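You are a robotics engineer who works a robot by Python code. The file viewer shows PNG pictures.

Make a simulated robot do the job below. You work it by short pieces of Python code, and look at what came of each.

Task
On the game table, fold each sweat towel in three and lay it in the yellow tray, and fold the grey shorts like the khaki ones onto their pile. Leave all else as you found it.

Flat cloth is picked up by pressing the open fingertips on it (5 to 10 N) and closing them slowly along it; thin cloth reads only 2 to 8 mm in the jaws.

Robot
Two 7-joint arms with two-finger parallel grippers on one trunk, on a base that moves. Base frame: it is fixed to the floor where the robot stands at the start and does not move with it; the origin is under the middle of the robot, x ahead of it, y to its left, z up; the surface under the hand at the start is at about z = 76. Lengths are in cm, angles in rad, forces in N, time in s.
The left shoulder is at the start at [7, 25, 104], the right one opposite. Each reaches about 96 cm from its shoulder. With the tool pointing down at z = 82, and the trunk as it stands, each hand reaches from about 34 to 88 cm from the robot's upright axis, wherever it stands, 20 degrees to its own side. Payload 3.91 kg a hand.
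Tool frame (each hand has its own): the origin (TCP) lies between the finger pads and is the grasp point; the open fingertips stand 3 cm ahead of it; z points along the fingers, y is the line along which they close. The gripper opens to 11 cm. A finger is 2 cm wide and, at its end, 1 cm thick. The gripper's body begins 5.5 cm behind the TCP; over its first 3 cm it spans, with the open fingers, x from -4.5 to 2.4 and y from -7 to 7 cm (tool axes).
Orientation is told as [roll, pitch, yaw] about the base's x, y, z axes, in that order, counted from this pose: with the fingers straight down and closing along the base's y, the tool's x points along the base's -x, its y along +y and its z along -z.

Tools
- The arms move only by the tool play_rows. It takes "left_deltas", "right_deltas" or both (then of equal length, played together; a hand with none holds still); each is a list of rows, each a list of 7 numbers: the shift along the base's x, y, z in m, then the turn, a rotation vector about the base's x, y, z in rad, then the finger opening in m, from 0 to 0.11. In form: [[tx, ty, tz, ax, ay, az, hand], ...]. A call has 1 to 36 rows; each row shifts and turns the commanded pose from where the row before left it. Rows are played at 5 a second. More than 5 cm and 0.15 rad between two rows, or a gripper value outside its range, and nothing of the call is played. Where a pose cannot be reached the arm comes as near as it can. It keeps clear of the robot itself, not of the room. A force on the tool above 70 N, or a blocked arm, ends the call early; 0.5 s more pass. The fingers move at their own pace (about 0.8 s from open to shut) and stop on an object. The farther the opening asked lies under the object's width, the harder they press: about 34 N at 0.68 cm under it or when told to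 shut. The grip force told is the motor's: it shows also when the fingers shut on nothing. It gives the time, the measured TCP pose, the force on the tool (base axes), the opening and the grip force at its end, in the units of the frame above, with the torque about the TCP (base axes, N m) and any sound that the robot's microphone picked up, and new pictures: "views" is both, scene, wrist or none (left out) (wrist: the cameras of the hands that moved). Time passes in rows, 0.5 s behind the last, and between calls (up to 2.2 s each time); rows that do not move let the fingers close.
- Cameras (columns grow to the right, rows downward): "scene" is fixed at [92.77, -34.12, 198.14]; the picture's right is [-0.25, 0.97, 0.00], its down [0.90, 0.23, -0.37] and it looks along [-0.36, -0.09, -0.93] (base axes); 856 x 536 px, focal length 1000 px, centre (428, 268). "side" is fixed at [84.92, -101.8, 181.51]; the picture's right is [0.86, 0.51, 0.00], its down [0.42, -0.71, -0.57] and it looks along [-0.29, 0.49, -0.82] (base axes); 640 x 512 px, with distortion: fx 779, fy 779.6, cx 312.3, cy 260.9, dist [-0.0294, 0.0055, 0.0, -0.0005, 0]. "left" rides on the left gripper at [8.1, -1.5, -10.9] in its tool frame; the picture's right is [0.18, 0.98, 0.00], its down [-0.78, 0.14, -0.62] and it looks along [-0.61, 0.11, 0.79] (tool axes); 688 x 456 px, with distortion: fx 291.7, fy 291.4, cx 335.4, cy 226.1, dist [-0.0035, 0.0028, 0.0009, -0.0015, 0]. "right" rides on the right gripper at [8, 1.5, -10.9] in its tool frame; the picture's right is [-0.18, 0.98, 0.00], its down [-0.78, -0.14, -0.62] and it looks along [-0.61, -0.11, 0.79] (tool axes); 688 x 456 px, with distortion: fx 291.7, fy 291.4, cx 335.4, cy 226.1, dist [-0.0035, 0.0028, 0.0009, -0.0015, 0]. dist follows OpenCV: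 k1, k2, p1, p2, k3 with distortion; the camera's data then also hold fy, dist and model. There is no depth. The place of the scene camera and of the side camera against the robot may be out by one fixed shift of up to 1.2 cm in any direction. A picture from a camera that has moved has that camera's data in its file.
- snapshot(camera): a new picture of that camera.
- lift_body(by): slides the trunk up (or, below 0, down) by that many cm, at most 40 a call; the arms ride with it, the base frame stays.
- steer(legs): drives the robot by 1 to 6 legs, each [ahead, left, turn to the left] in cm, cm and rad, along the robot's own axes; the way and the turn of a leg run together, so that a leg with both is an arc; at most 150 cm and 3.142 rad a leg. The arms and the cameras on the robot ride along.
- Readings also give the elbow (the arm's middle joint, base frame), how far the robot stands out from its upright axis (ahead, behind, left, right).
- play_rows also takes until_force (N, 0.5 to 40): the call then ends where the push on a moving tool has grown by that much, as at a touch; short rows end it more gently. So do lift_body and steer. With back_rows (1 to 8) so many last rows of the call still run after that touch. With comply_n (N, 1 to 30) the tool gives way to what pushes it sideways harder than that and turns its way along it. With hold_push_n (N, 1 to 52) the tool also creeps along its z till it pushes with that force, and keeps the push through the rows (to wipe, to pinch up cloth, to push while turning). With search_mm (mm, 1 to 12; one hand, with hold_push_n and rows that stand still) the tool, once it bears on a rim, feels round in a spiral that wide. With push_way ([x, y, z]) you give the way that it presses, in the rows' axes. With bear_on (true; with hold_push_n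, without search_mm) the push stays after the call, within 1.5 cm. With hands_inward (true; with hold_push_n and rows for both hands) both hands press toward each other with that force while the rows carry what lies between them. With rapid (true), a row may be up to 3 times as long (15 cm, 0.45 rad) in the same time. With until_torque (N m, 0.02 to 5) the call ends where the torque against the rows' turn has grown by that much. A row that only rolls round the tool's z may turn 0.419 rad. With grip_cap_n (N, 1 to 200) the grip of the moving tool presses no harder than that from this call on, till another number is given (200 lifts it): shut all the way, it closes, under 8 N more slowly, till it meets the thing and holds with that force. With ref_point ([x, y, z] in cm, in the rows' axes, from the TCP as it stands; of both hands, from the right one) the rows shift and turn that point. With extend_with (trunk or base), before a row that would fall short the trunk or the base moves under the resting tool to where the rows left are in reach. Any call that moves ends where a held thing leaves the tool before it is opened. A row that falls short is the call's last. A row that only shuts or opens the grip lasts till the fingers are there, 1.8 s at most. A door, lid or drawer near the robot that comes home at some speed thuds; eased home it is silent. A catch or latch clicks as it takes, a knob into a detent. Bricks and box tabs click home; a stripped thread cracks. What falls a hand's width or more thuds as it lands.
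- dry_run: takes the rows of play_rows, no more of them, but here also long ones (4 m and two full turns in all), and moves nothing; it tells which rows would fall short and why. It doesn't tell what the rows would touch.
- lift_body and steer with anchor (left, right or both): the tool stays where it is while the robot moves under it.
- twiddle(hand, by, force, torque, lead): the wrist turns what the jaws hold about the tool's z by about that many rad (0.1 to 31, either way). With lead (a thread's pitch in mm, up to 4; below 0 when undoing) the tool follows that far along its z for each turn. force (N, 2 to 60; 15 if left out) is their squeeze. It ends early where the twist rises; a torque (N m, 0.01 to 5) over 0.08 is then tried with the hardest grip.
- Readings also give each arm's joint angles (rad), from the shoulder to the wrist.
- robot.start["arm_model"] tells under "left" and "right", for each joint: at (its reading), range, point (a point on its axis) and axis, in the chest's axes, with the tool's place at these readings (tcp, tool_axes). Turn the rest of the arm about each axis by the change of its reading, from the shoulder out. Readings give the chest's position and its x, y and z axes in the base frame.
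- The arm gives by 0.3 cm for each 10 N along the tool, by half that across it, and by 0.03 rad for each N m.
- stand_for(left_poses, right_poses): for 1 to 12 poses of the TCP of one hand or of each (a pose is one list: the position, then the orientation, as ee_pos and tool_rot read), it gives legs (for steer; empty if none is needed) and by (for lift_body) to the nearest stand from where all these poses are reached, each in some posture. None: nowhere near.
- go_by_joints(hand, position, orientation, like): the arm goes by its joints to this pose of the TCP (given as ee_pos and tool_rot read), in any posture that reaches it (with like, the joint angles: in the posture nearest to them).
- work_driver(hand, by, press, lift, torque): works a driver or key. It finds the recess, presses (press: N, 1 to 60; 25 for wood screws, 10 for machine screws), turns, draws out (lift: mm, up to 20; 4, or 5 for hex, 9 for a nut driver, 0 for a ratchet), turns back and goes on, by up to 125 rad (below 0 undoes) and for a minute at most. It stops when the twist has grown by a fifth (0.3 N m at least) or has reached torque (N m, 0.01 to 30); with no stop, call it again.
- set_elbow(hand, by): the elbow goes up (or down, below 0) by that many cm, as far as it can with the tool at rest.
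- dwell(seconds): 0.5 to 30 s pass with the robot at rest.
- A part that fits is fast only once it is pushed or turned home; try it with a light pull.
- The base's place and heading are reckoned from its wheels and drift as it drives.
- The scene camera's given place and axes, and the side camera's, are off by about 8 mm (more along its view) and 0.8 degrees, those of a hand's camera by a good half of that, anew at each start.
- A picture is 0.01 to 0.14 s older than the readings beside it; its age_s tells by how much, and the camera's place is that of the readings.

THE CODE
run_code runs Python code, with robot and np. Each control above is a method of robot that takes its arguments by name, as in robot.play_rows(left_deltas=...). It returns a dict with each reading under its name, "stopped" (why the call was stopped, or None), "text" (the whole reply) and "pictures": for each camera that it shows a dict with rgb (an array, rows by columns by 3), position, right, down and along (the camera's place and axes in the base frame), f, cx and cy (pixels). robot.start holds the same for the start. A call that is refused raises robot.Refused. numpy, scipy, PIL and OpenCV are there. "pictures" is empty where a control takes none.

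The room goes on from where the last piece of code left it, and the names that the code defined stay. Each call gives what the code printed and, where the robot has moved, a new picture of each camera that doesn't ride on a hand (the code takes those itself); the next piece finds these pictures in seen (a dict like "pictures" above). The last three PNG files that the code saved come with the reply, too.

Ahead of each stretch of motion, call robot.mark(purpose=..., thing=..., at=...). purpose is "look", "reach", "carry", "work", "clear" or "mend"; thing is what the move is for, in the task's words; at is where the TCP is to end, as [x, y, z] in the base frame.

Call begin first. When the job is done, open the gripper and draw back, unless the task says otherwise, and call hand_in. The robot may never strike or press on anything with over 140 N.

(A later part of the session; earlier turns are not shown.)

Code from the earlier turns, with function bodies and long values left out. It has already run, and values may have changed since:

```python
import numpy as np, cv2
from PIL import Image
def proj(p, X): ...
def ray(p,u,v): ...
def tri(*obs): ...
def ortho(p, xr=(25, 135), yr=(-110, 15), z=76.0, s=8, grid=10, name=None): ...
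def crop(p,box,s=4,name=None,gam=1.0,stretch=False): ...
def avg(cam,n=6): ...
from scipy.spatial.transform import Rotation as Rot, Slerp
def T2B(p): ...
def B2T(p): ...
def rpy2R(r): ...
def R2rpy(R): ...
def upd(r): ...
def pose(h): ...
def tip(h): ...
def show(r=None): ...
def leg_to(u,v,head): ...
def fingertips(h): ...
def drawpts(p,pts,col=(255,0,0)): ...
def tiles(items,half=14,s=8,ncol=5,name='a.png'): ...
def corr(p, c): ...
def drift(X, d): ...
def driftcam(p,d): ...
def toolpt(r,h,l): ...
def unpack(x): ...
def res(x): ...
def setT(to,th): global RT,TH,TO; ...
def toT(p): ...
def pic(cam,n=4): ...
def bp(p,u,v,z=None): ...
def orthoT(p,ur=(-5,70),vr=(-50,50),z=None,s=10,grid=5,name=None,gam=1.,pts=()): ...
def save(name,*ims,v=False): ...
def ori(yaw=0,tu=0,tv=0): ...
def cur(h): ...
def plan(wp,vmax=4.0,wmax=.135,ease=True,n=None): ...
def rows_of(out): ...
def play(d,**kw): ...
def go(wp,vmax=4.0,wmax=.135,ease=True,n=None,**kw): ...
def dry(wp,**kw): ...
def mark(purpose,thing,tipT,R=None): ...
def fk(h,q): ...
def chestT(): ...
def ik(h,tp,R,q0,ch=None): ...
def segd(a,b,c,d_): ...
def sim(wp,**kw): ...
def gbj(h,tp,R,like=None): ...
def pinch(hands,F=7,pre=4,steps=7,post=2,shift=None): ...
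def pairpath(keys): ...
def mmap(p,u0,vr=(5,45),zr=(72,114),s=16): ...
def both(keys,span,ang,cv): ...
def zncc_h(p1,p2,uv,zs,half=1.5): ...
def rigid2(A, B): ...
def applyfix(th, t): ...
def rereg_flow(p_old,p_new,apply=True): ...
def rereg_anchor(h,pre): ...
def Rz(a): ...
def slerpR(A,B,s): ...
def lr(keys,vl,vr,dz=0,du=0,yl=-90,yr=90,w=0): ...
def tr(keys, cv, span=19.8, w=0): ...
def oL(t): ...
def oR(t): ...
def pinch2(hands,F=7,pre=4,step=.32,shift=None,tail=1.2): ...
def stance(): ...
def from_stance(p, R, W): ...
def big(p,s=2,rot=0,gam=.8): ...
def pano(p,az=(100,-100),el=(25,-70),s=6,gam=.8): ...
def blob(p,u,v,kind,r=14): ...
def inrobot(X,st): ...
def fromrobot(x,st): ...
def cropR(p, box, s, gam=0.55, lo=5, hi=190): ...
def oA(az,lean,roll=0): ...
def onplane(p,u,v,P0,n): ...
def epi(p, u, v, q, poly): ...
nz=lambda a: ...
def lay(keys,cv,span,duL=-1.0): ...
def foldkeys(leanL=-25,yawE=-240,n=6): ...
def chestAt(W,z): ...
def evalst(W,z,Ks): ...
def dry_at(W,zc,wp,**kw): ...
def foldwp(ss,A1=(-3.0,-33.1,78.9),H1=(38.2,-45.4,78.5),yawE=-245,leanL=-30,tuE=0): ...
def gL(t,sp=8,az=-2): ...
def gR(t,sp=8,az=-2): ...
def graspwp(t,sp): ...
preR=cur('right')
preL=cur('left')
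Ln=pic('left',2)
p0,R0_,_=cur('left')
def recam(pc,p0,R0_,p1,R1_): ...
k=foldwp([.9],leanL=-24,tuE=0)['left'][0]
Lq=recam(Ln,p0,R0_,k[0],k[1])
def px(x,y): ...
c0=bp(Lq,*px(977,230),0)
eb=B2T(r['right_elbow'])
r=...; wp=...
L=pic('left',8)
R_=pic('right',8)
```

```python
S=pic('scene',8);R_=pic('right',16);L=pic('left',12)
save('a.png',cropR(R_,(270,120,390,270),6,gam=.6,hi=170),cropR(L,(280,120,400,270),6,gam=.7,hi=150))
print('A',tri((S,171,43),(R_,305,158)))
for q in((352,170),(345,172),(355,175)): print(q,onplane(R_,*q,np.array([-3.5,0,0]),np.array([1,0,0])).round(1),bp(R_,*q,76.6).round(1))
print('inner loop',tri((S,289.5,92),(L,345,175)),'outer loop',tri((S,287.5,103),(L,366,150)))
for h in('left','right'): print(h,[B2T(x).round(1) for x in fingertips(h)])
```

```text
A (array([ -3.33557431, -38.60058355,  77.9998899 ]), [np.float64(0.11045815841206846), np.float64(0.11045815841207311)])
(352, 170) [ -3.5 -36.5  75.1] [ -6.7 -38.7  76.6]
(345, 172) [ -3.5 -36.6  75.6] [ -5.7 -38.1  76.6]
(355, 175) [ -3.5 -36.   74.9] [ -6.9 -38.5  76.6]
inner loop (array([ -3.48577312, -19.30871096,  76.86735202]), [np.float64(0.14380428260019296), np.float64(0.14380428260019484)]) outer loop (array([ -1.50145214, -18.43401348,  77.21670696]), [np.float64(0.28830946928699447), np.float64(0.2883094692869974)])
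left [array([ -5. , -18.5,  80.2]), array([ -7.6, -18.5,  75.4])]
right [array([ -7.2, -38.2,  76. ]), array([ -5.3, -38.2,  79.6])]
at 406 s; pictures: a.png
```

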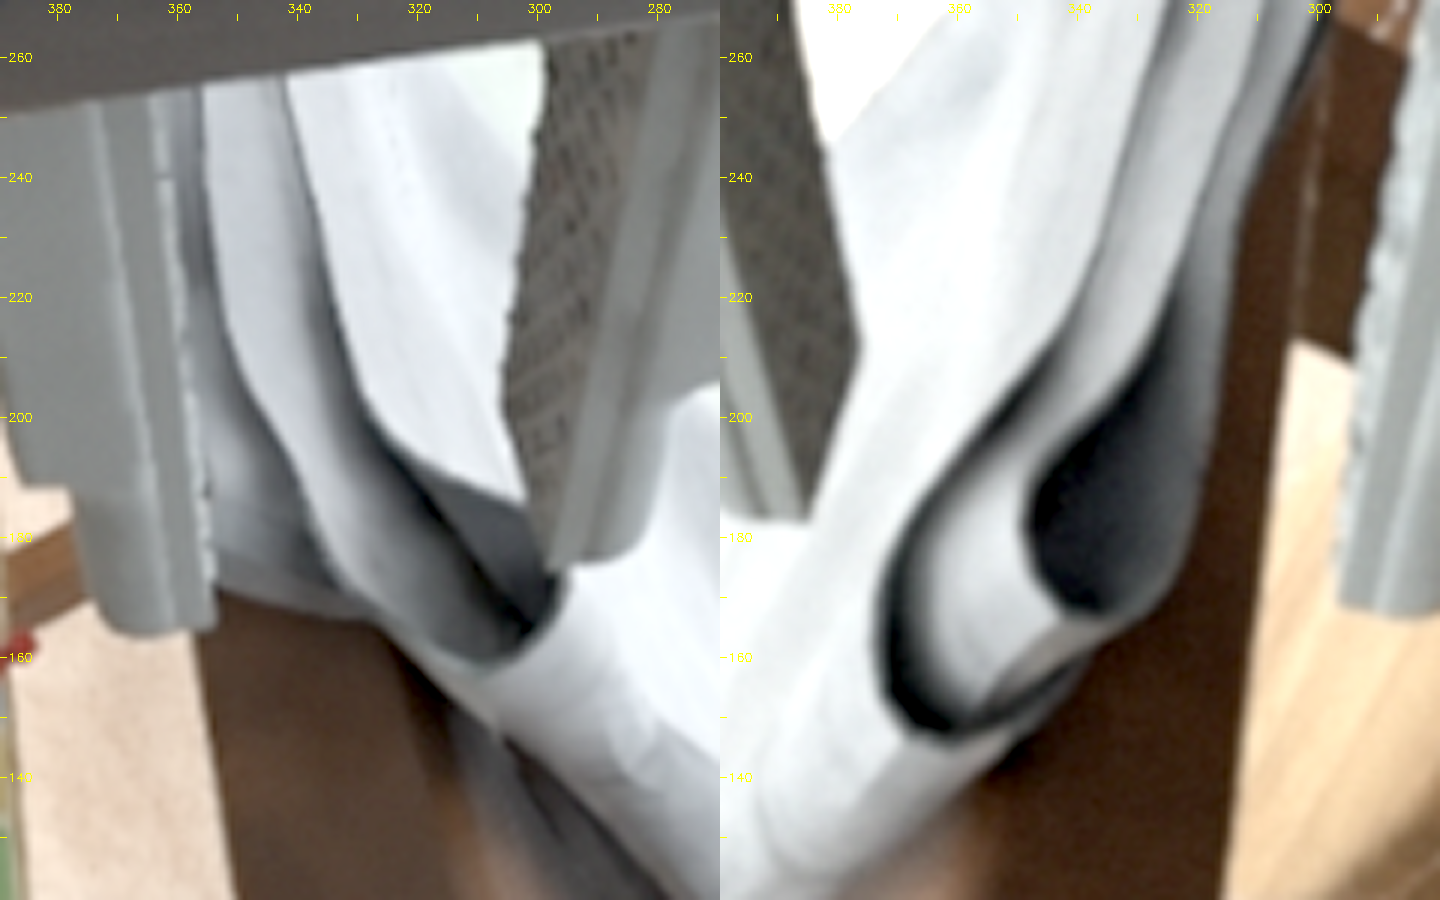

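```python
mark('work','grey shorts',[-.8,-35.1,79.3],gR(62,7))
wp={'right':[([-4,-38.0,78.0],gR(62,7),3.7),([-.7,-37.7,78.0],gR(62,7),3.7),([-.6,-37.7,78.0],gR(62,7),1.8)],
    'left':[([-5.5,-18.8,77.2],gL(65,7),4.8),([-3.5,-19.2,77.0],gL(68,7),4.8),([-3.2,-19.2,77.0],gL(68,7),4.8)]}
r=dry(wp,vmax=1.5)
if 'short' not in r['text']:
    r=go(wp,vmax=1.3)
    r=play({'right_deltas':[[0,0,0,0,0,0,0.]]*2}); show()
    r=go({'right':[([-.8,-37.2,79.2],gR(62,7),0),([-.9,-35.0,79.5],gR(62,7),0)]},vmax=1.2)
    S=pic('scene',6);R_=pic('right',10);L=pic('left',10)
    save('a.png',cropR(R_,(250,100,410,270),5,gam=.6,hi=170),cropR(L,(260,100,420,270),5,gam=.7,hi=150))
    a=orthoT(S,(-8,50),(-52,-10),z=78,s=16,gam=1); a=np.clip((a.astype(float)-40)*1.8,0,255).astype(np.uint8); Image.fromarray(a).save('b.png')
```

```text
6 every row is in reach
rows 7
t 407.9 stopped: None
  left tip(T) [ -3.2  -19.19  77.05] rpyT [ 68.1  -2.7 -98.5] w 4.75 grip 0.0 F(T) [ 0.4 -0.1 -0.7] q [ 0.79  0.24 -1.95  1.81 -0.5  -1.61  0.33] elb [-14.  19.  96.]
  right tip(T) [ -0.59 -37.73  77.92] rpyT [-62.1  -3.3  94. ] w 1.78 grip 0.3 F(T) [ 0.8  1.4 -2.2] q [ 0.73  0.99 -1.75  2.08 -0.59 -1.08  0.35] elb [-29. -71. 106.]
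["left joints allow a turn about the tool's z of: [4.014, -3.665]", "right joints allow a turn about the tool's z of: [5.061, -3.84]"]
t 408.9 stopped: None
  left tip(T) [ -3.22 -19.16  77.04] rpyT [ 68.1  -2.7 -98.5] w 4.75 grip 0.0 F(T) [ 0.4 -0.  -0.7] q [ 0.79  0.24 -1.95  1.81 -0.5  -1.61  0.33] elb [-14.  19.  96.]
  right tip(T) [ -0.6  -37.74  77.95] rpyT [-62.   -3.4  94. ] w 0.3 grip 20.7 F(T) [ 0.6  1.6 -1.9] q [ 0.73  0.99 -1.74  2.08 -0.59 -1.08  0.35] elb [-29. -71. 106.]
rows 5
t 410.3 stopped: None
  left tip(T) [ -3.21 -19.17  77.04] rpyT [ 68.1  -2.7 -98.5] w 4.75 grip 0.0 F(T) [ 0.4 -0.  -0.7] q [ 0.79  0.24 -1.95  1.81 -0.5  -1.61  0.33] elb [-14.  19.  96.]
  right tip(T) [ -0.89 -35.03  79.53] rpyT [-62.   -2.9  94. ] w 0.3 grip 21.3 F(T) [ 1.2  1.3 -1.8] q [ 0.73  0.94 -1.73  2.13 -0.54 -1.15  0.28] elb [-28. -70. 105.]
["right joints allow a turn about the tool's z of: [4.887, -3.665]"]
at 410 s; pictures: scene, side, a.png, b.png
```

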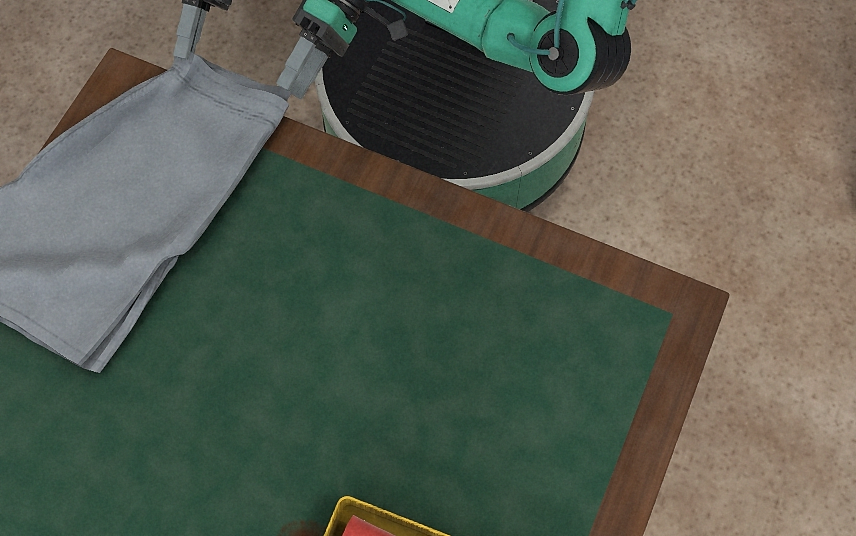

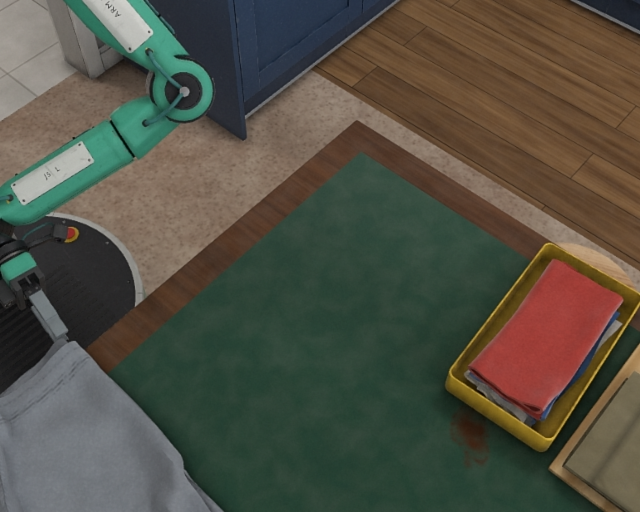

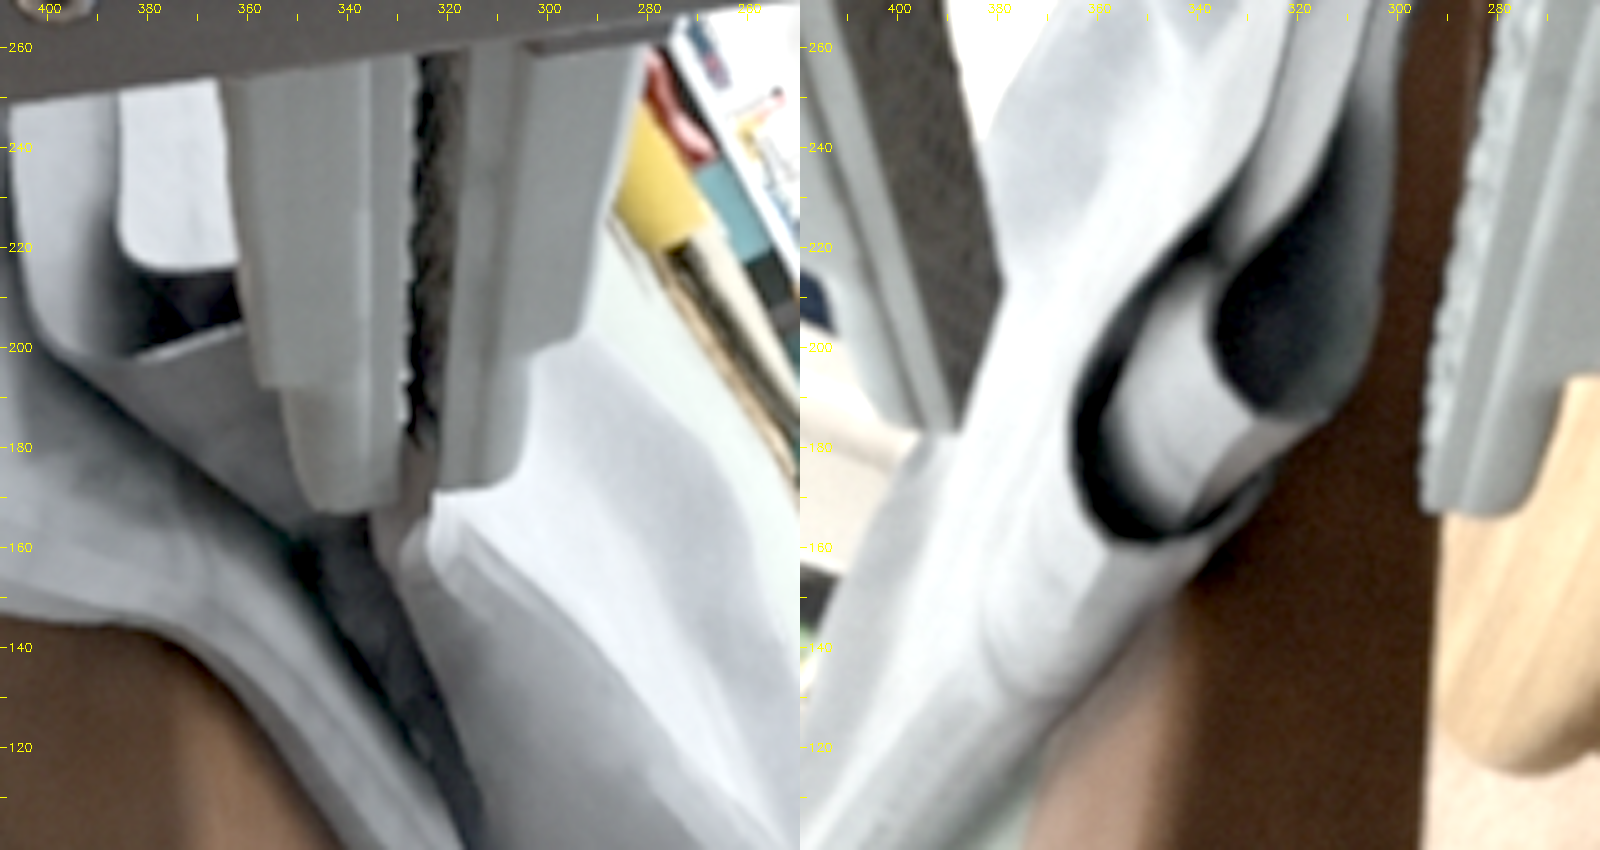

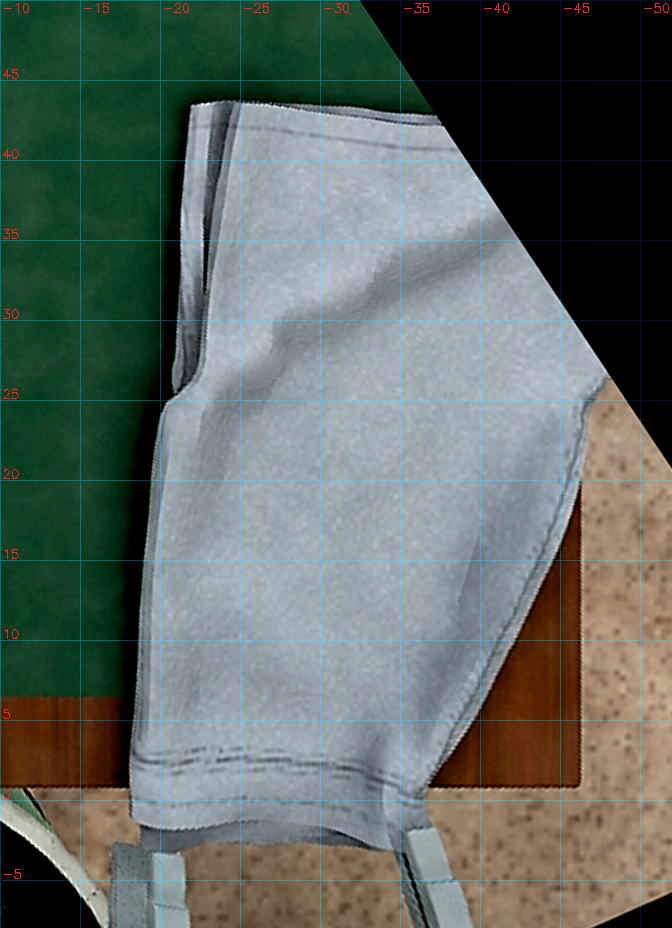

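```python
def lowpad(h,u,v,z,t,w):
    R=(gL if h=='left' else gR)(t,7); n=R[:,1]*np.sign(R[2,1]); return (np.array([u,v,z])+n*w/2,R,w)
mark('reach','grey shorts',[1.6,-27,78.2],gR(68))
wp={'right':[lowpad('right',-1.8,-35.2,78.9,63,2.6),lowpad('right',-5.0,-35.0,78.6,65,4),lowpad('right',-5.6,-34.4,75.5,68,6.2),lowpad('right',-4.8,-34,73.7,68,7.2),lowpad('right',-1.4,-33.8,73.9,68,7.2)],
    'left':[lowpad('left',-4.0,-19.4,74.7,68,4.9),lowpad('left',-3.6,-19.8,74.6,68,5.2),lowpad('left',-3.0,-20.2,74.5,68,5.5),lowpad('left',-2.3,-20.4,74.5,68,5.7),lowpad('left',-1.4,-20.5,74.6,68,5.7)]}
r=dry(wp,vmax=1.6)
if 'short' not in r['text']:
    r=go(wp,vmax=1.5)
    S=pic('scene',4);R_=pic('right',8);L=pic('left',8)
    save('a.png',cropR(R_,(230,100,450,270),4,gam=.6,hi=170),cropR(L,(250,100,440,270),4,gam=.7,hi=150))
    a=orthoT(S,(-8,20),(-52,-10),z=78,s=16,gam=1); a=np.clip((a.astype(float)-40)*1.8,0,255).astype(np.uint8); Image.fromarray(a).save('b.png')
```

```text
9 every row is in reach
rows 9
t 412.4 stopped: None
  left tip(T) [ -0.32 -20.56  77.22] rpyT [ 67.9  -2.5 -98.4] w 5.74 grip 0.1 F(T) [ 0.4  0.1 -0.9] q [ 0.83  0.21 -1.92  1.75 -0.45 -1.56  0.33] elb [-13.  17.  97.]
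  right tip(T) [ -0.09 -33.76  77.18] rpyT [-68.4  -2.7  94.7] w 7.19 grip 0.1 F(T) [ 0.8  1.5 -2.3] q [ 0.68  0.87 -1.75  2.   -0.73 -1.17  0.38] elb [-28. -68. 102.]
["left joints allow a turn about the tool's z of: [4.014, -3.491]", "right joints allow a turn about the tool's z of: [5.061, -3.84]"]
at 412 s; pictures: scene, side, a.png, b.png
```

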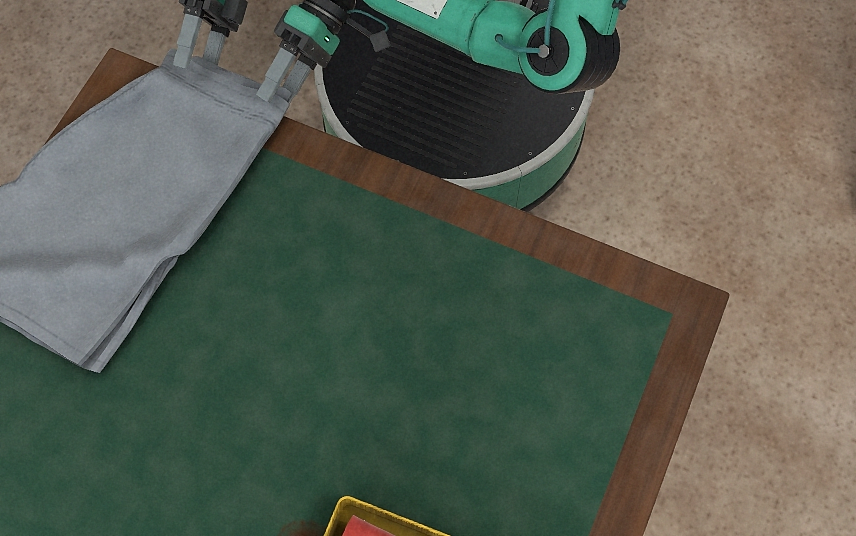

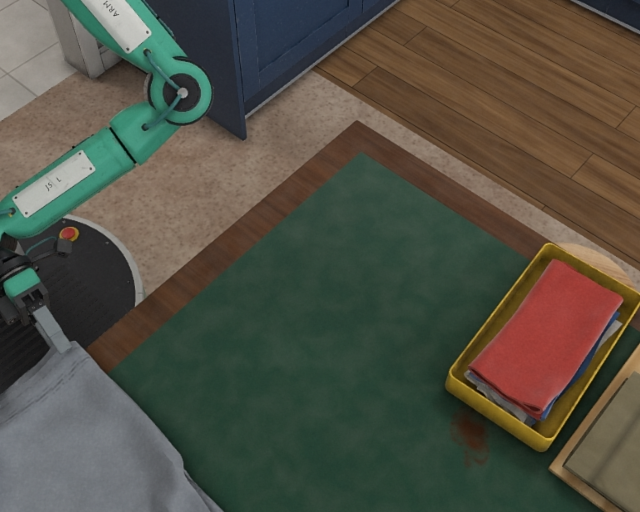

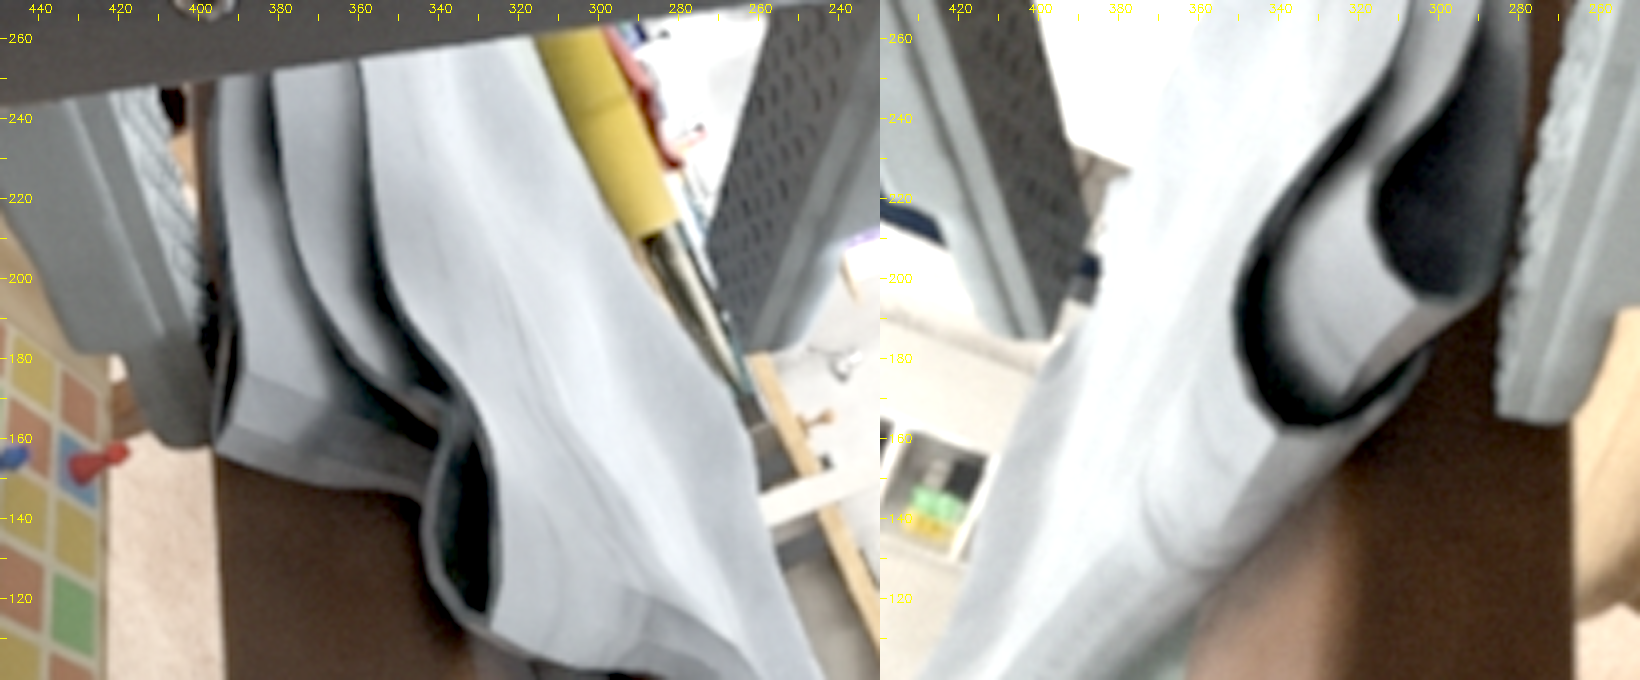

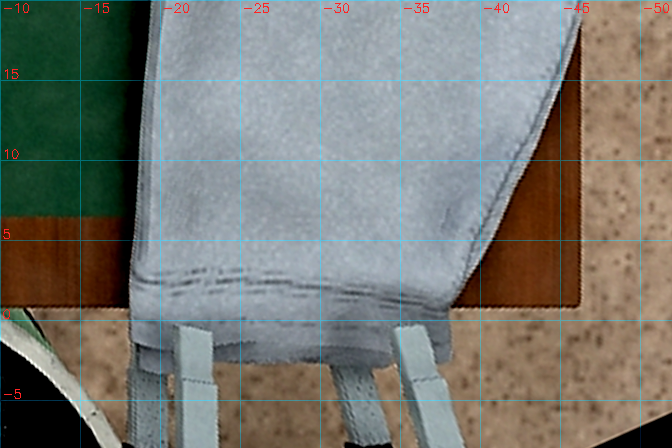

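```python
print('table edge L',[bp(L,*q,76.4).round(1) for q in((321,110),(323,140))],'R',[bp(R_,*q,76.4).round(1) for q in((329,105),(333,112))])
print('outer layer bottom edge',[bp(L,*q,76.3).round(1) for q in((304,180),(315,168))])
for h in('left','right'): print(h,[B2T(x).round(1) for x in fingertips(h)])
Image.fromarray(cropR(L,(260,110,380,230),7,gam=.45,hi=130,lo=0)).save('a.png')
```

```text
table edge L [array([ -2.3, -15.3,  76.4]), array([ -1.6, -16.9,  76.4])] R [array([ -0. , -37.9,  76.4]), array([ -0.4, -37.7,  76.4])]
outer layer bottom edge [array([ -2.9, -18.2,  76.3]), array([ -1.9, -18.2,  76.3])]
left [array([  1. , -20.6,  80.3]), array([ -1.6, -20.5,  74.1])]
right [array([ -1.6, -33.7,  73.4]), array([  1.4, -33.8,  81. ])]
at 412 s; pictures: a.png
```

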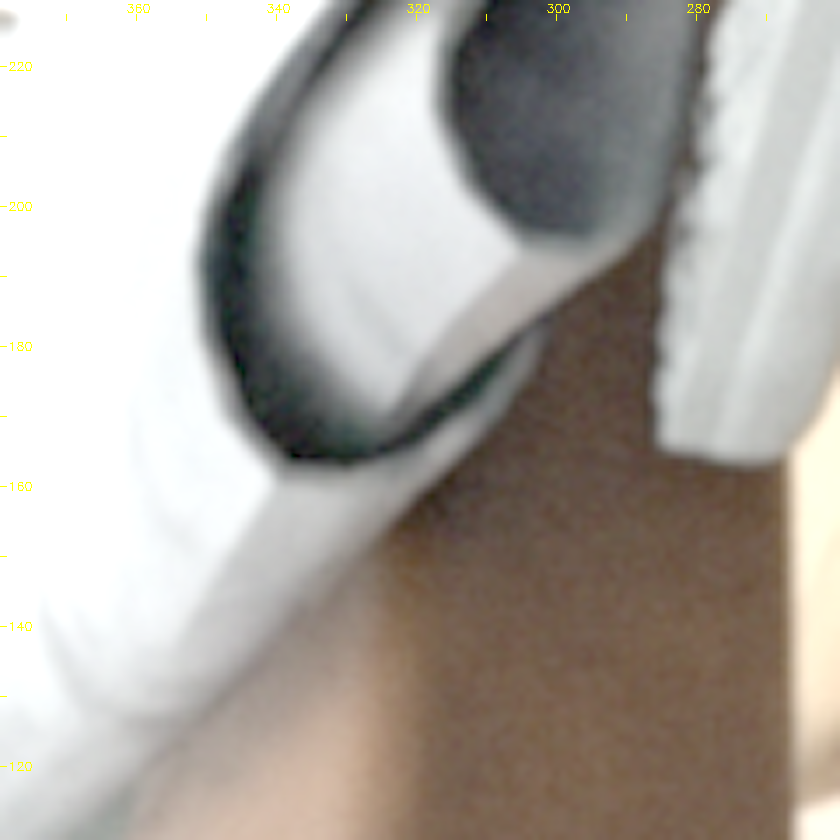

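```python
wp={'right':[lowpad('right',-.7,-33.5,74.6,69,7.0),lowpad('right',-.6,-33.4,76.4,70,6.0),lowpad('right',-.5,-33.4,77.9,70,5),lowpad('right',1.2,-33.4,78.0,70,4.2)],
    'left':[lowpad('left',-.65,-20.5,74.9,69,5.7),lowpad('left',-.55,-20.5,76.4,70,5.4),lowpad('left',-.45,-20.5,77.9,70,5),lowpad('left',1.9,-20.5,78.0,70,4.6)]}
r=dry(wp,vmax=1)
if 'short' not in r['text']:
    r=go(wp,vmax=.9,ease=False)
    R_=pic('right',8);L=pic('left',8)
    save('a.png',cropR(R_,(230,100,450,270),4,gam=.6,hi=170),cropR(L,(250,100,440,270),4,gam=.7,hi=150))
```

```text
8 every row is in reach
rows 8
t 414.6 stopped: None
  left tip(T) [  2.68 -20.52  80.18] rpyT [ 70.3  -2.4 -98.7] w 4.59 grip 0.8 F(T) [ 0.   0.  -1.1] q [ 0.88  0.22 -1.89  1.76 -0.44 -1.54  0.3 ] elb [-11.  18.  98.]
  right tip(T) [  1.92 -33.38  80.07] rpyT [-70.   -2.5  94.8] w 4.16 grip 0.5 F(T) [ 0.9  1.6 -2.6] q [ 0.73  0.87 -1.73  2.04 -0.69 -1.17  0.34] elb [-27. -68. 103.]
["left joints allow a turn about the tool's z of: [4.014, -3.665]", "right joints allow a turn about the tool's z of: [4.887, -3.84]"]
at 415 s; pictures: scene, side, a.png
```

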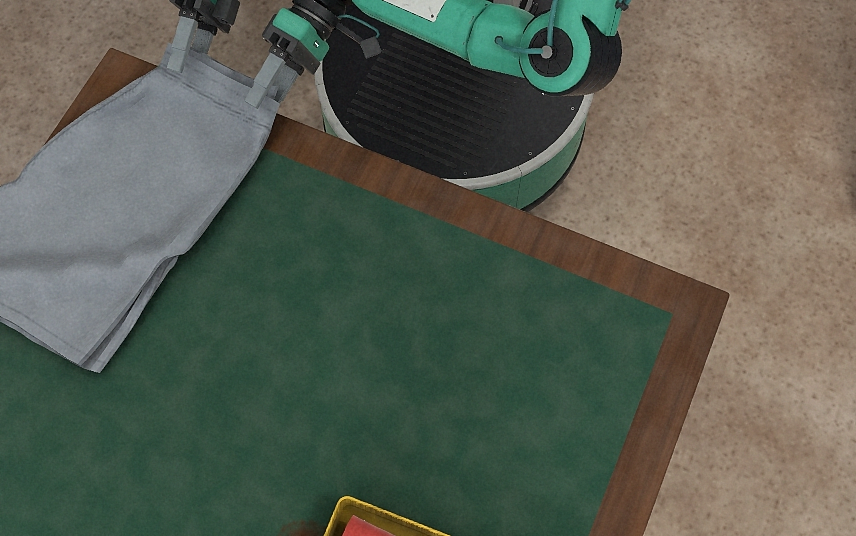

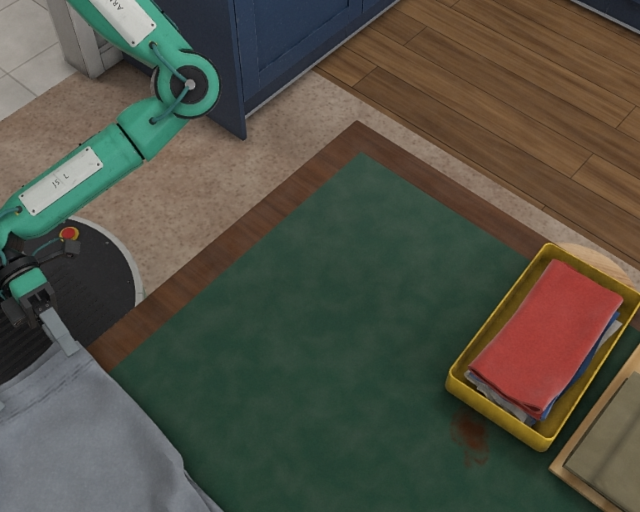

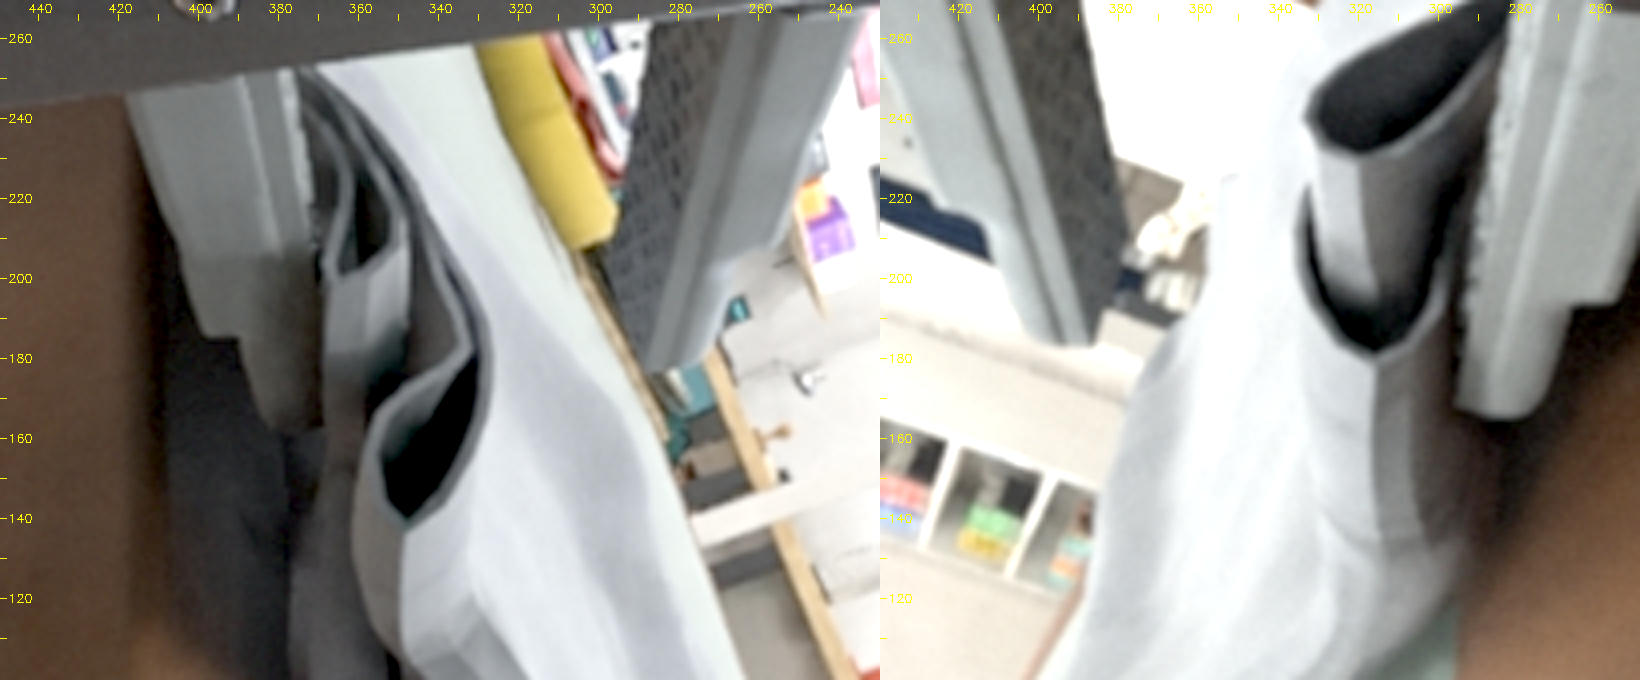

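```python
wp={'right':[lowpad('right',1.4,-33.4,78.4,70,1.6)],'left':[lowpad('left',2.1,-20.5,78.4,70,1.6)]}
r=go(wp,n=4,ease=False)
r=play({h+'_deltas':[[0,0,0,0,0,0,0.]]*2 for h in('left','right')}); show()
R_=pic('right',6);L=pic('left',6)
save('a.png',cropR(R_,(230,80,450,270),4,gam=.6,hi=170),cropR(L,(250,80,440,270),4,gam=.7,hi=150))
```

```text
rows 4
t 416.0 stopped: None
  left tip(T) [  2.36 -20.47  79.13] rpyT [ 70.2  -2.5 -98.6] w 1.62 grip 0.0 F(T) [ 0.2  0.2 -0.9] q [ 0.87  0.22 -1.9   1.74 -0.45 -1.54  0.32] elb [-12.  18.  98.]
  right tip(T) [  1.66 -33.43  79.12] rpyT [-69.9  -2.4  94.7] w 1.58 grip 0.4 F(T) [ 1.2  1.8 -2.4] q [ 0.71  0.87 -1.74  2.02 -0.7  -1.17  0.35] elb [-27. -68. 103.]
["left joints allow a turn about the tool's z of: [4.014, -3.665]", "right joints allow a turn about the tool's z of: [4.887, -3.84]"]
t 421.4 stopped: None
  left tip(T) [  2.4  -20.46  79.14] rpyT [ 70.   -2.4 -98.6] w 0.69 grip 4.6 F(T) [ 0.2  0.2 -0.9] q [ 0.87  0.22 -1.9   1.74 -0.45 -1.54  0.32] elb [-12.  18.  98.]
  right tip(T) [  1.67 -33.46  79.13] rpyT [-70.3  -2.4  94.5] w 0.59 grip 22.7 F(T) [ 0.9  1.6 -2.2] q [ 0.71  0.86 -1.73  2.02 -0.71 -1.18  0.36] elb [-27. -68. 103.]
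at 421 s; pictures: scene, side, a.png
```

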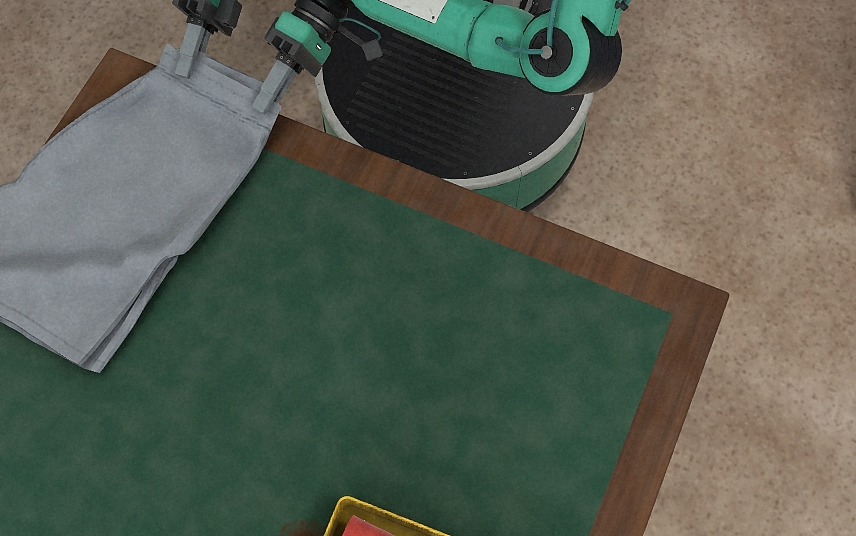

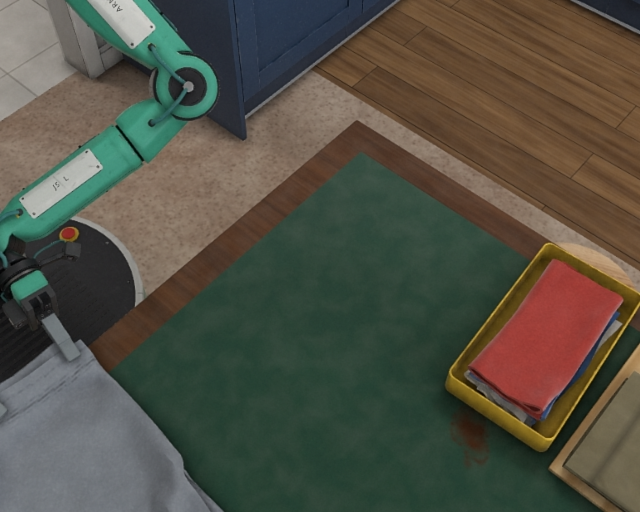

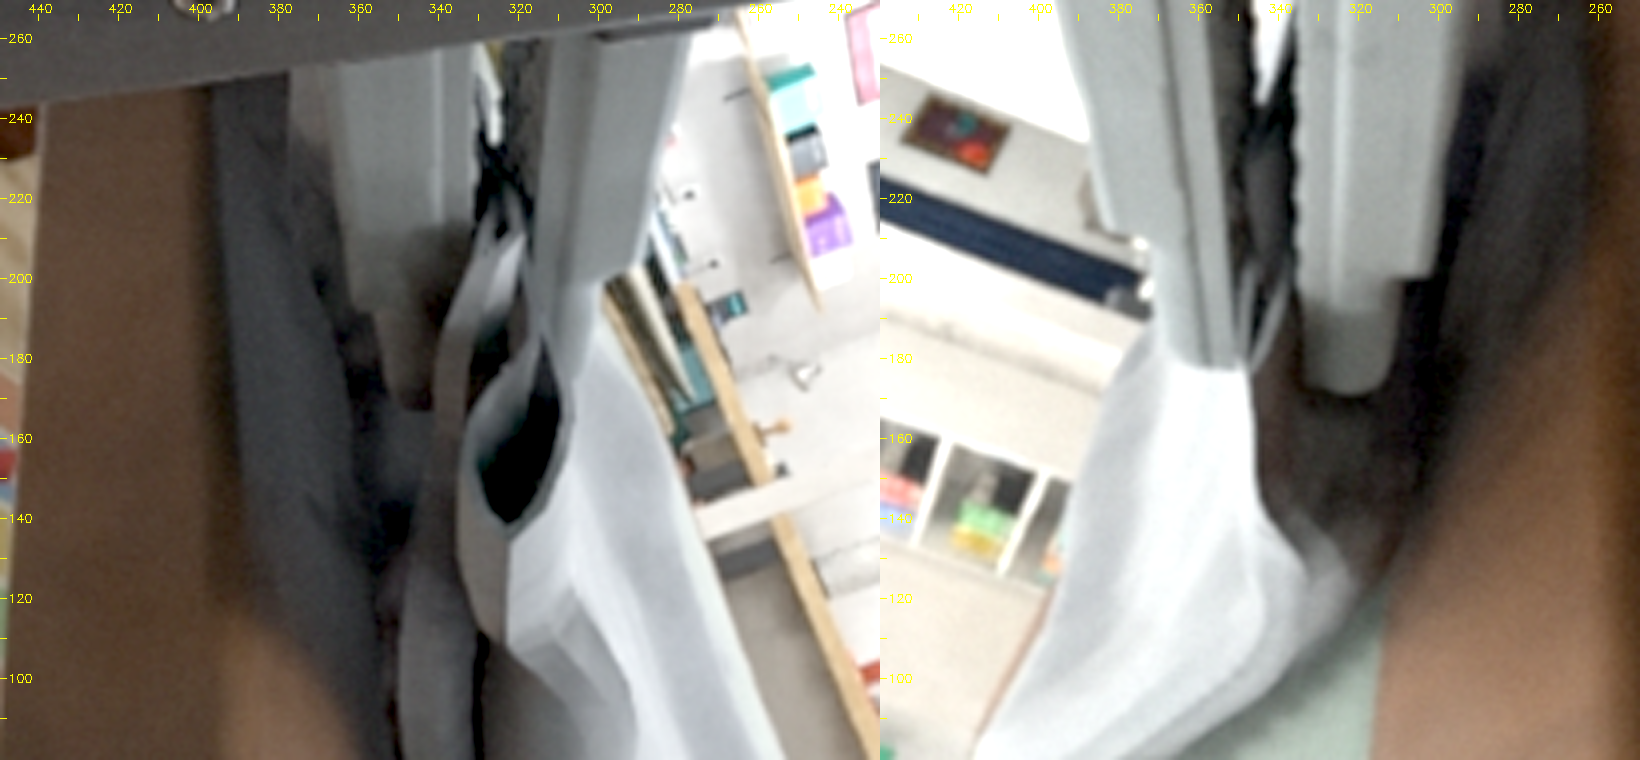

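```python
PL,RL_,_=cur('left'); PR,RR_,_=cur('right'); PC=(PL+PR)/2
Q0=Rz(-2)@Rot.from_rotvec([0,-np.radians(70),0]).as_matrix()
REL={'left':(Q0.T@(PL-PC),Q0.T@RL_),'right':(Q0.T@(PR-PC),Q0.T@RR_)}; print(REL['left'][0].round(2))
def pair(keys,w=0):
    # keys: (u,v,z,lean,azimuth[,opening]) of the point midway between the fingertips
    wp={'left':[],'right':[]}
    for k in keys:
        Q=Rz(k[4])@Rot.from_rotvec([0,-np.radians(k[3]),0]).as_matrix()
        for h in wp: wp[h].append((np.array(k[:3],float)+Q@REL[h][0],Q@REL[h][1],k[5] if len(k)>5 else w))
    return wp
wp=pair([(4.5,-27,83.5,63,-2),(9,-25.5,97,52,-2),(12,-22.5,113,42,-2),(11.5,-18,126,35,-2),(8,-15,133,32,-2)])
sim(wp,vmax=3); r=dry(wp,vmax=3)
```

```text
[ 0.05  6.51 -0.13]
2  l e0.0 q[ 0.9  0.3 -1.8  1.8 -0.2 -1.5  0.2] elb[-10.  19. 100.] r e0.0 q[ 0.8  0.9 -1.7  2.1 -0.4 -1.1  0.2] elb[-25. -69. 106.] gap 13.0
5  l e0.0 q[ 1.1  0.3 -1.7  1.9  0.1 -1.5  0.1] elb[ -7.  20. 105.] r e0.0 q[ 1.1  0.9 -1.6  2.2  0.  -1.2  0. ] elb[-22. -69. 111.] gap 13.0
8  l e0.0 q[ 1.2  0.3 -1.5  2.   0.4 -1.6 -0. ] elb[ -5.  22. 110.] r e0.0 q[ 1.3  0.9 -1.5  2.2  0.4 -1.2 -0.1] elb[-19. -69. 116.] gap 13.0
11  l e0.0 q[ 1.3  0.3 -1.3  2.   0.6 -1.6 -0.2] elb[ -4.  22. 115.] r e0.0 q[ 1.4  0.8 -1.4  2.2  0.8 -1.3 -0.2] elb[-16. -67. 121.] gap 13.0
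14  l e0.0 q[ 1.4  0.4 -1.2  1.9  0.9 -1.7 -0.3] elb[ -3.  23. 120.] r e0.0 q[ 1.6  0.7 -1.3  2.1  1.1 -1.5 -0.3] elb[-14. -64. 125.] gap 13.0
17  l e0.0 q[ 1.6  0.4 -1.   1.9  1.1 -1.8 -0.3] elb[ -3.  23. 125.] r e0.0 q[ 1.7  0.6 -1.2  1.9  1.3 -1.6 -0.3] elb[-11. -61. 130.] gap 13.0
20  l e0.0 q[ 1.7  0.4 -0.9  1.8  1.3 -2.  -0.3] elb[ -4.  24. 129.] r e0.0 q[ 1.9  0.5 -1.2  1.8  1.4 -1.7 -0.3] elb[-10. -57. 135.] gap 13.0
21  l e0.0 q[ 1.7  0.4 -0.9  1.8  1.3 -2.  -0.3] elb[ -4.  24. 129.] r e0.0 q[ 1.9  0.5 -1.2  1.8  1.5 -1.8 -0.3] elb[-10. -57. 136.] gap 13.0
21 every row is in reach
at 421 s; pictures: scene, side
```

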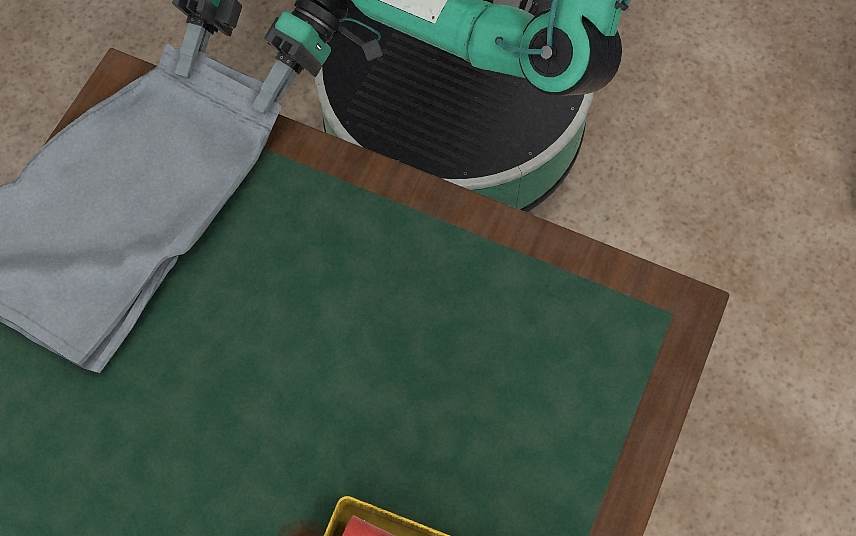

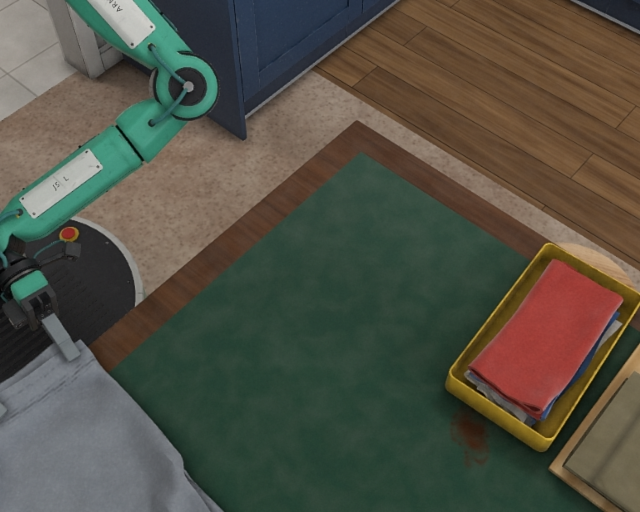

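```python
mark('carry','grey shorts',[68,23,82],ori(0,-30))
wp=pair([(4.5,-27,83.5,63,-2),(10,-25,97,52,-2),(14,-21,112,41,-2),(14,-16,124,30,-2)])
r=go(wp,vmax=2.8,grip_cap_n=30)
if not r['stopped']:
    r=upd(robot.lift_body(by=9)); show()
S=pic('scene',2);D=pic('side',2);L=pic('left',2);R_=pic('right',2)
save('a.png',R_['rgb'][::-1,::-1].copy(),L['rgb'][::-1,::-1].copy())
```

```text
rows 19
t 426.3 stopped: None
  left tip(T) [ 14.39  -9.54 123.98] rpyT [ 30.5  -6.3 -95.6] w 0.53 grip 33.9 F(T) [ 0.4  0.1 -0.8] q [ 1.58  0.42 -1.06  1.78  1.18 -1.79 -0.4 ] elb [ -4.  25. 125.]
  right tip(T) [ 13.76 -22.43 124.09] rpyT [-30.6  -5.9  91.7] w 0.56 grip 34.3 F(T) [ 0.3  1.7 -2.4] q [ 1.73  0.52 -1.25  1.8   1.32 -1.64 -0.38] elb [ -9. -58. 130.]
["left joints allow a turn about the tool's z of: [2.618, -3.491]", "right joints allow a turn about the tool's z of: [3.491, -2.618]"]
t 428.0 stopped: None
  left tip(T) [ 14.44  -9.59 132.88] rpyT [ 30.5  -6.3 -95.6] w 0.53 grip 33.6 F(T) [ 0.6  0.2 -1. ] q [ 1.59  0.43 -1.08  1.78  1.19 -1.78 -0.39] elb [ -4.  26. 134.]
  right tip(T) [ 13.82 -22.42 133.04] rpyT [-30.1  -5.8  91.7] w 0.56 grip 33.9 F(T) [ 0.4  1.1 -2.6] q [ 1.74  0.52 -1.27  1.79  1.34 -1.64 -0.38] elb [ -9. -58. 139.]
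at 428 s; pictures: scene, side, a.png
```

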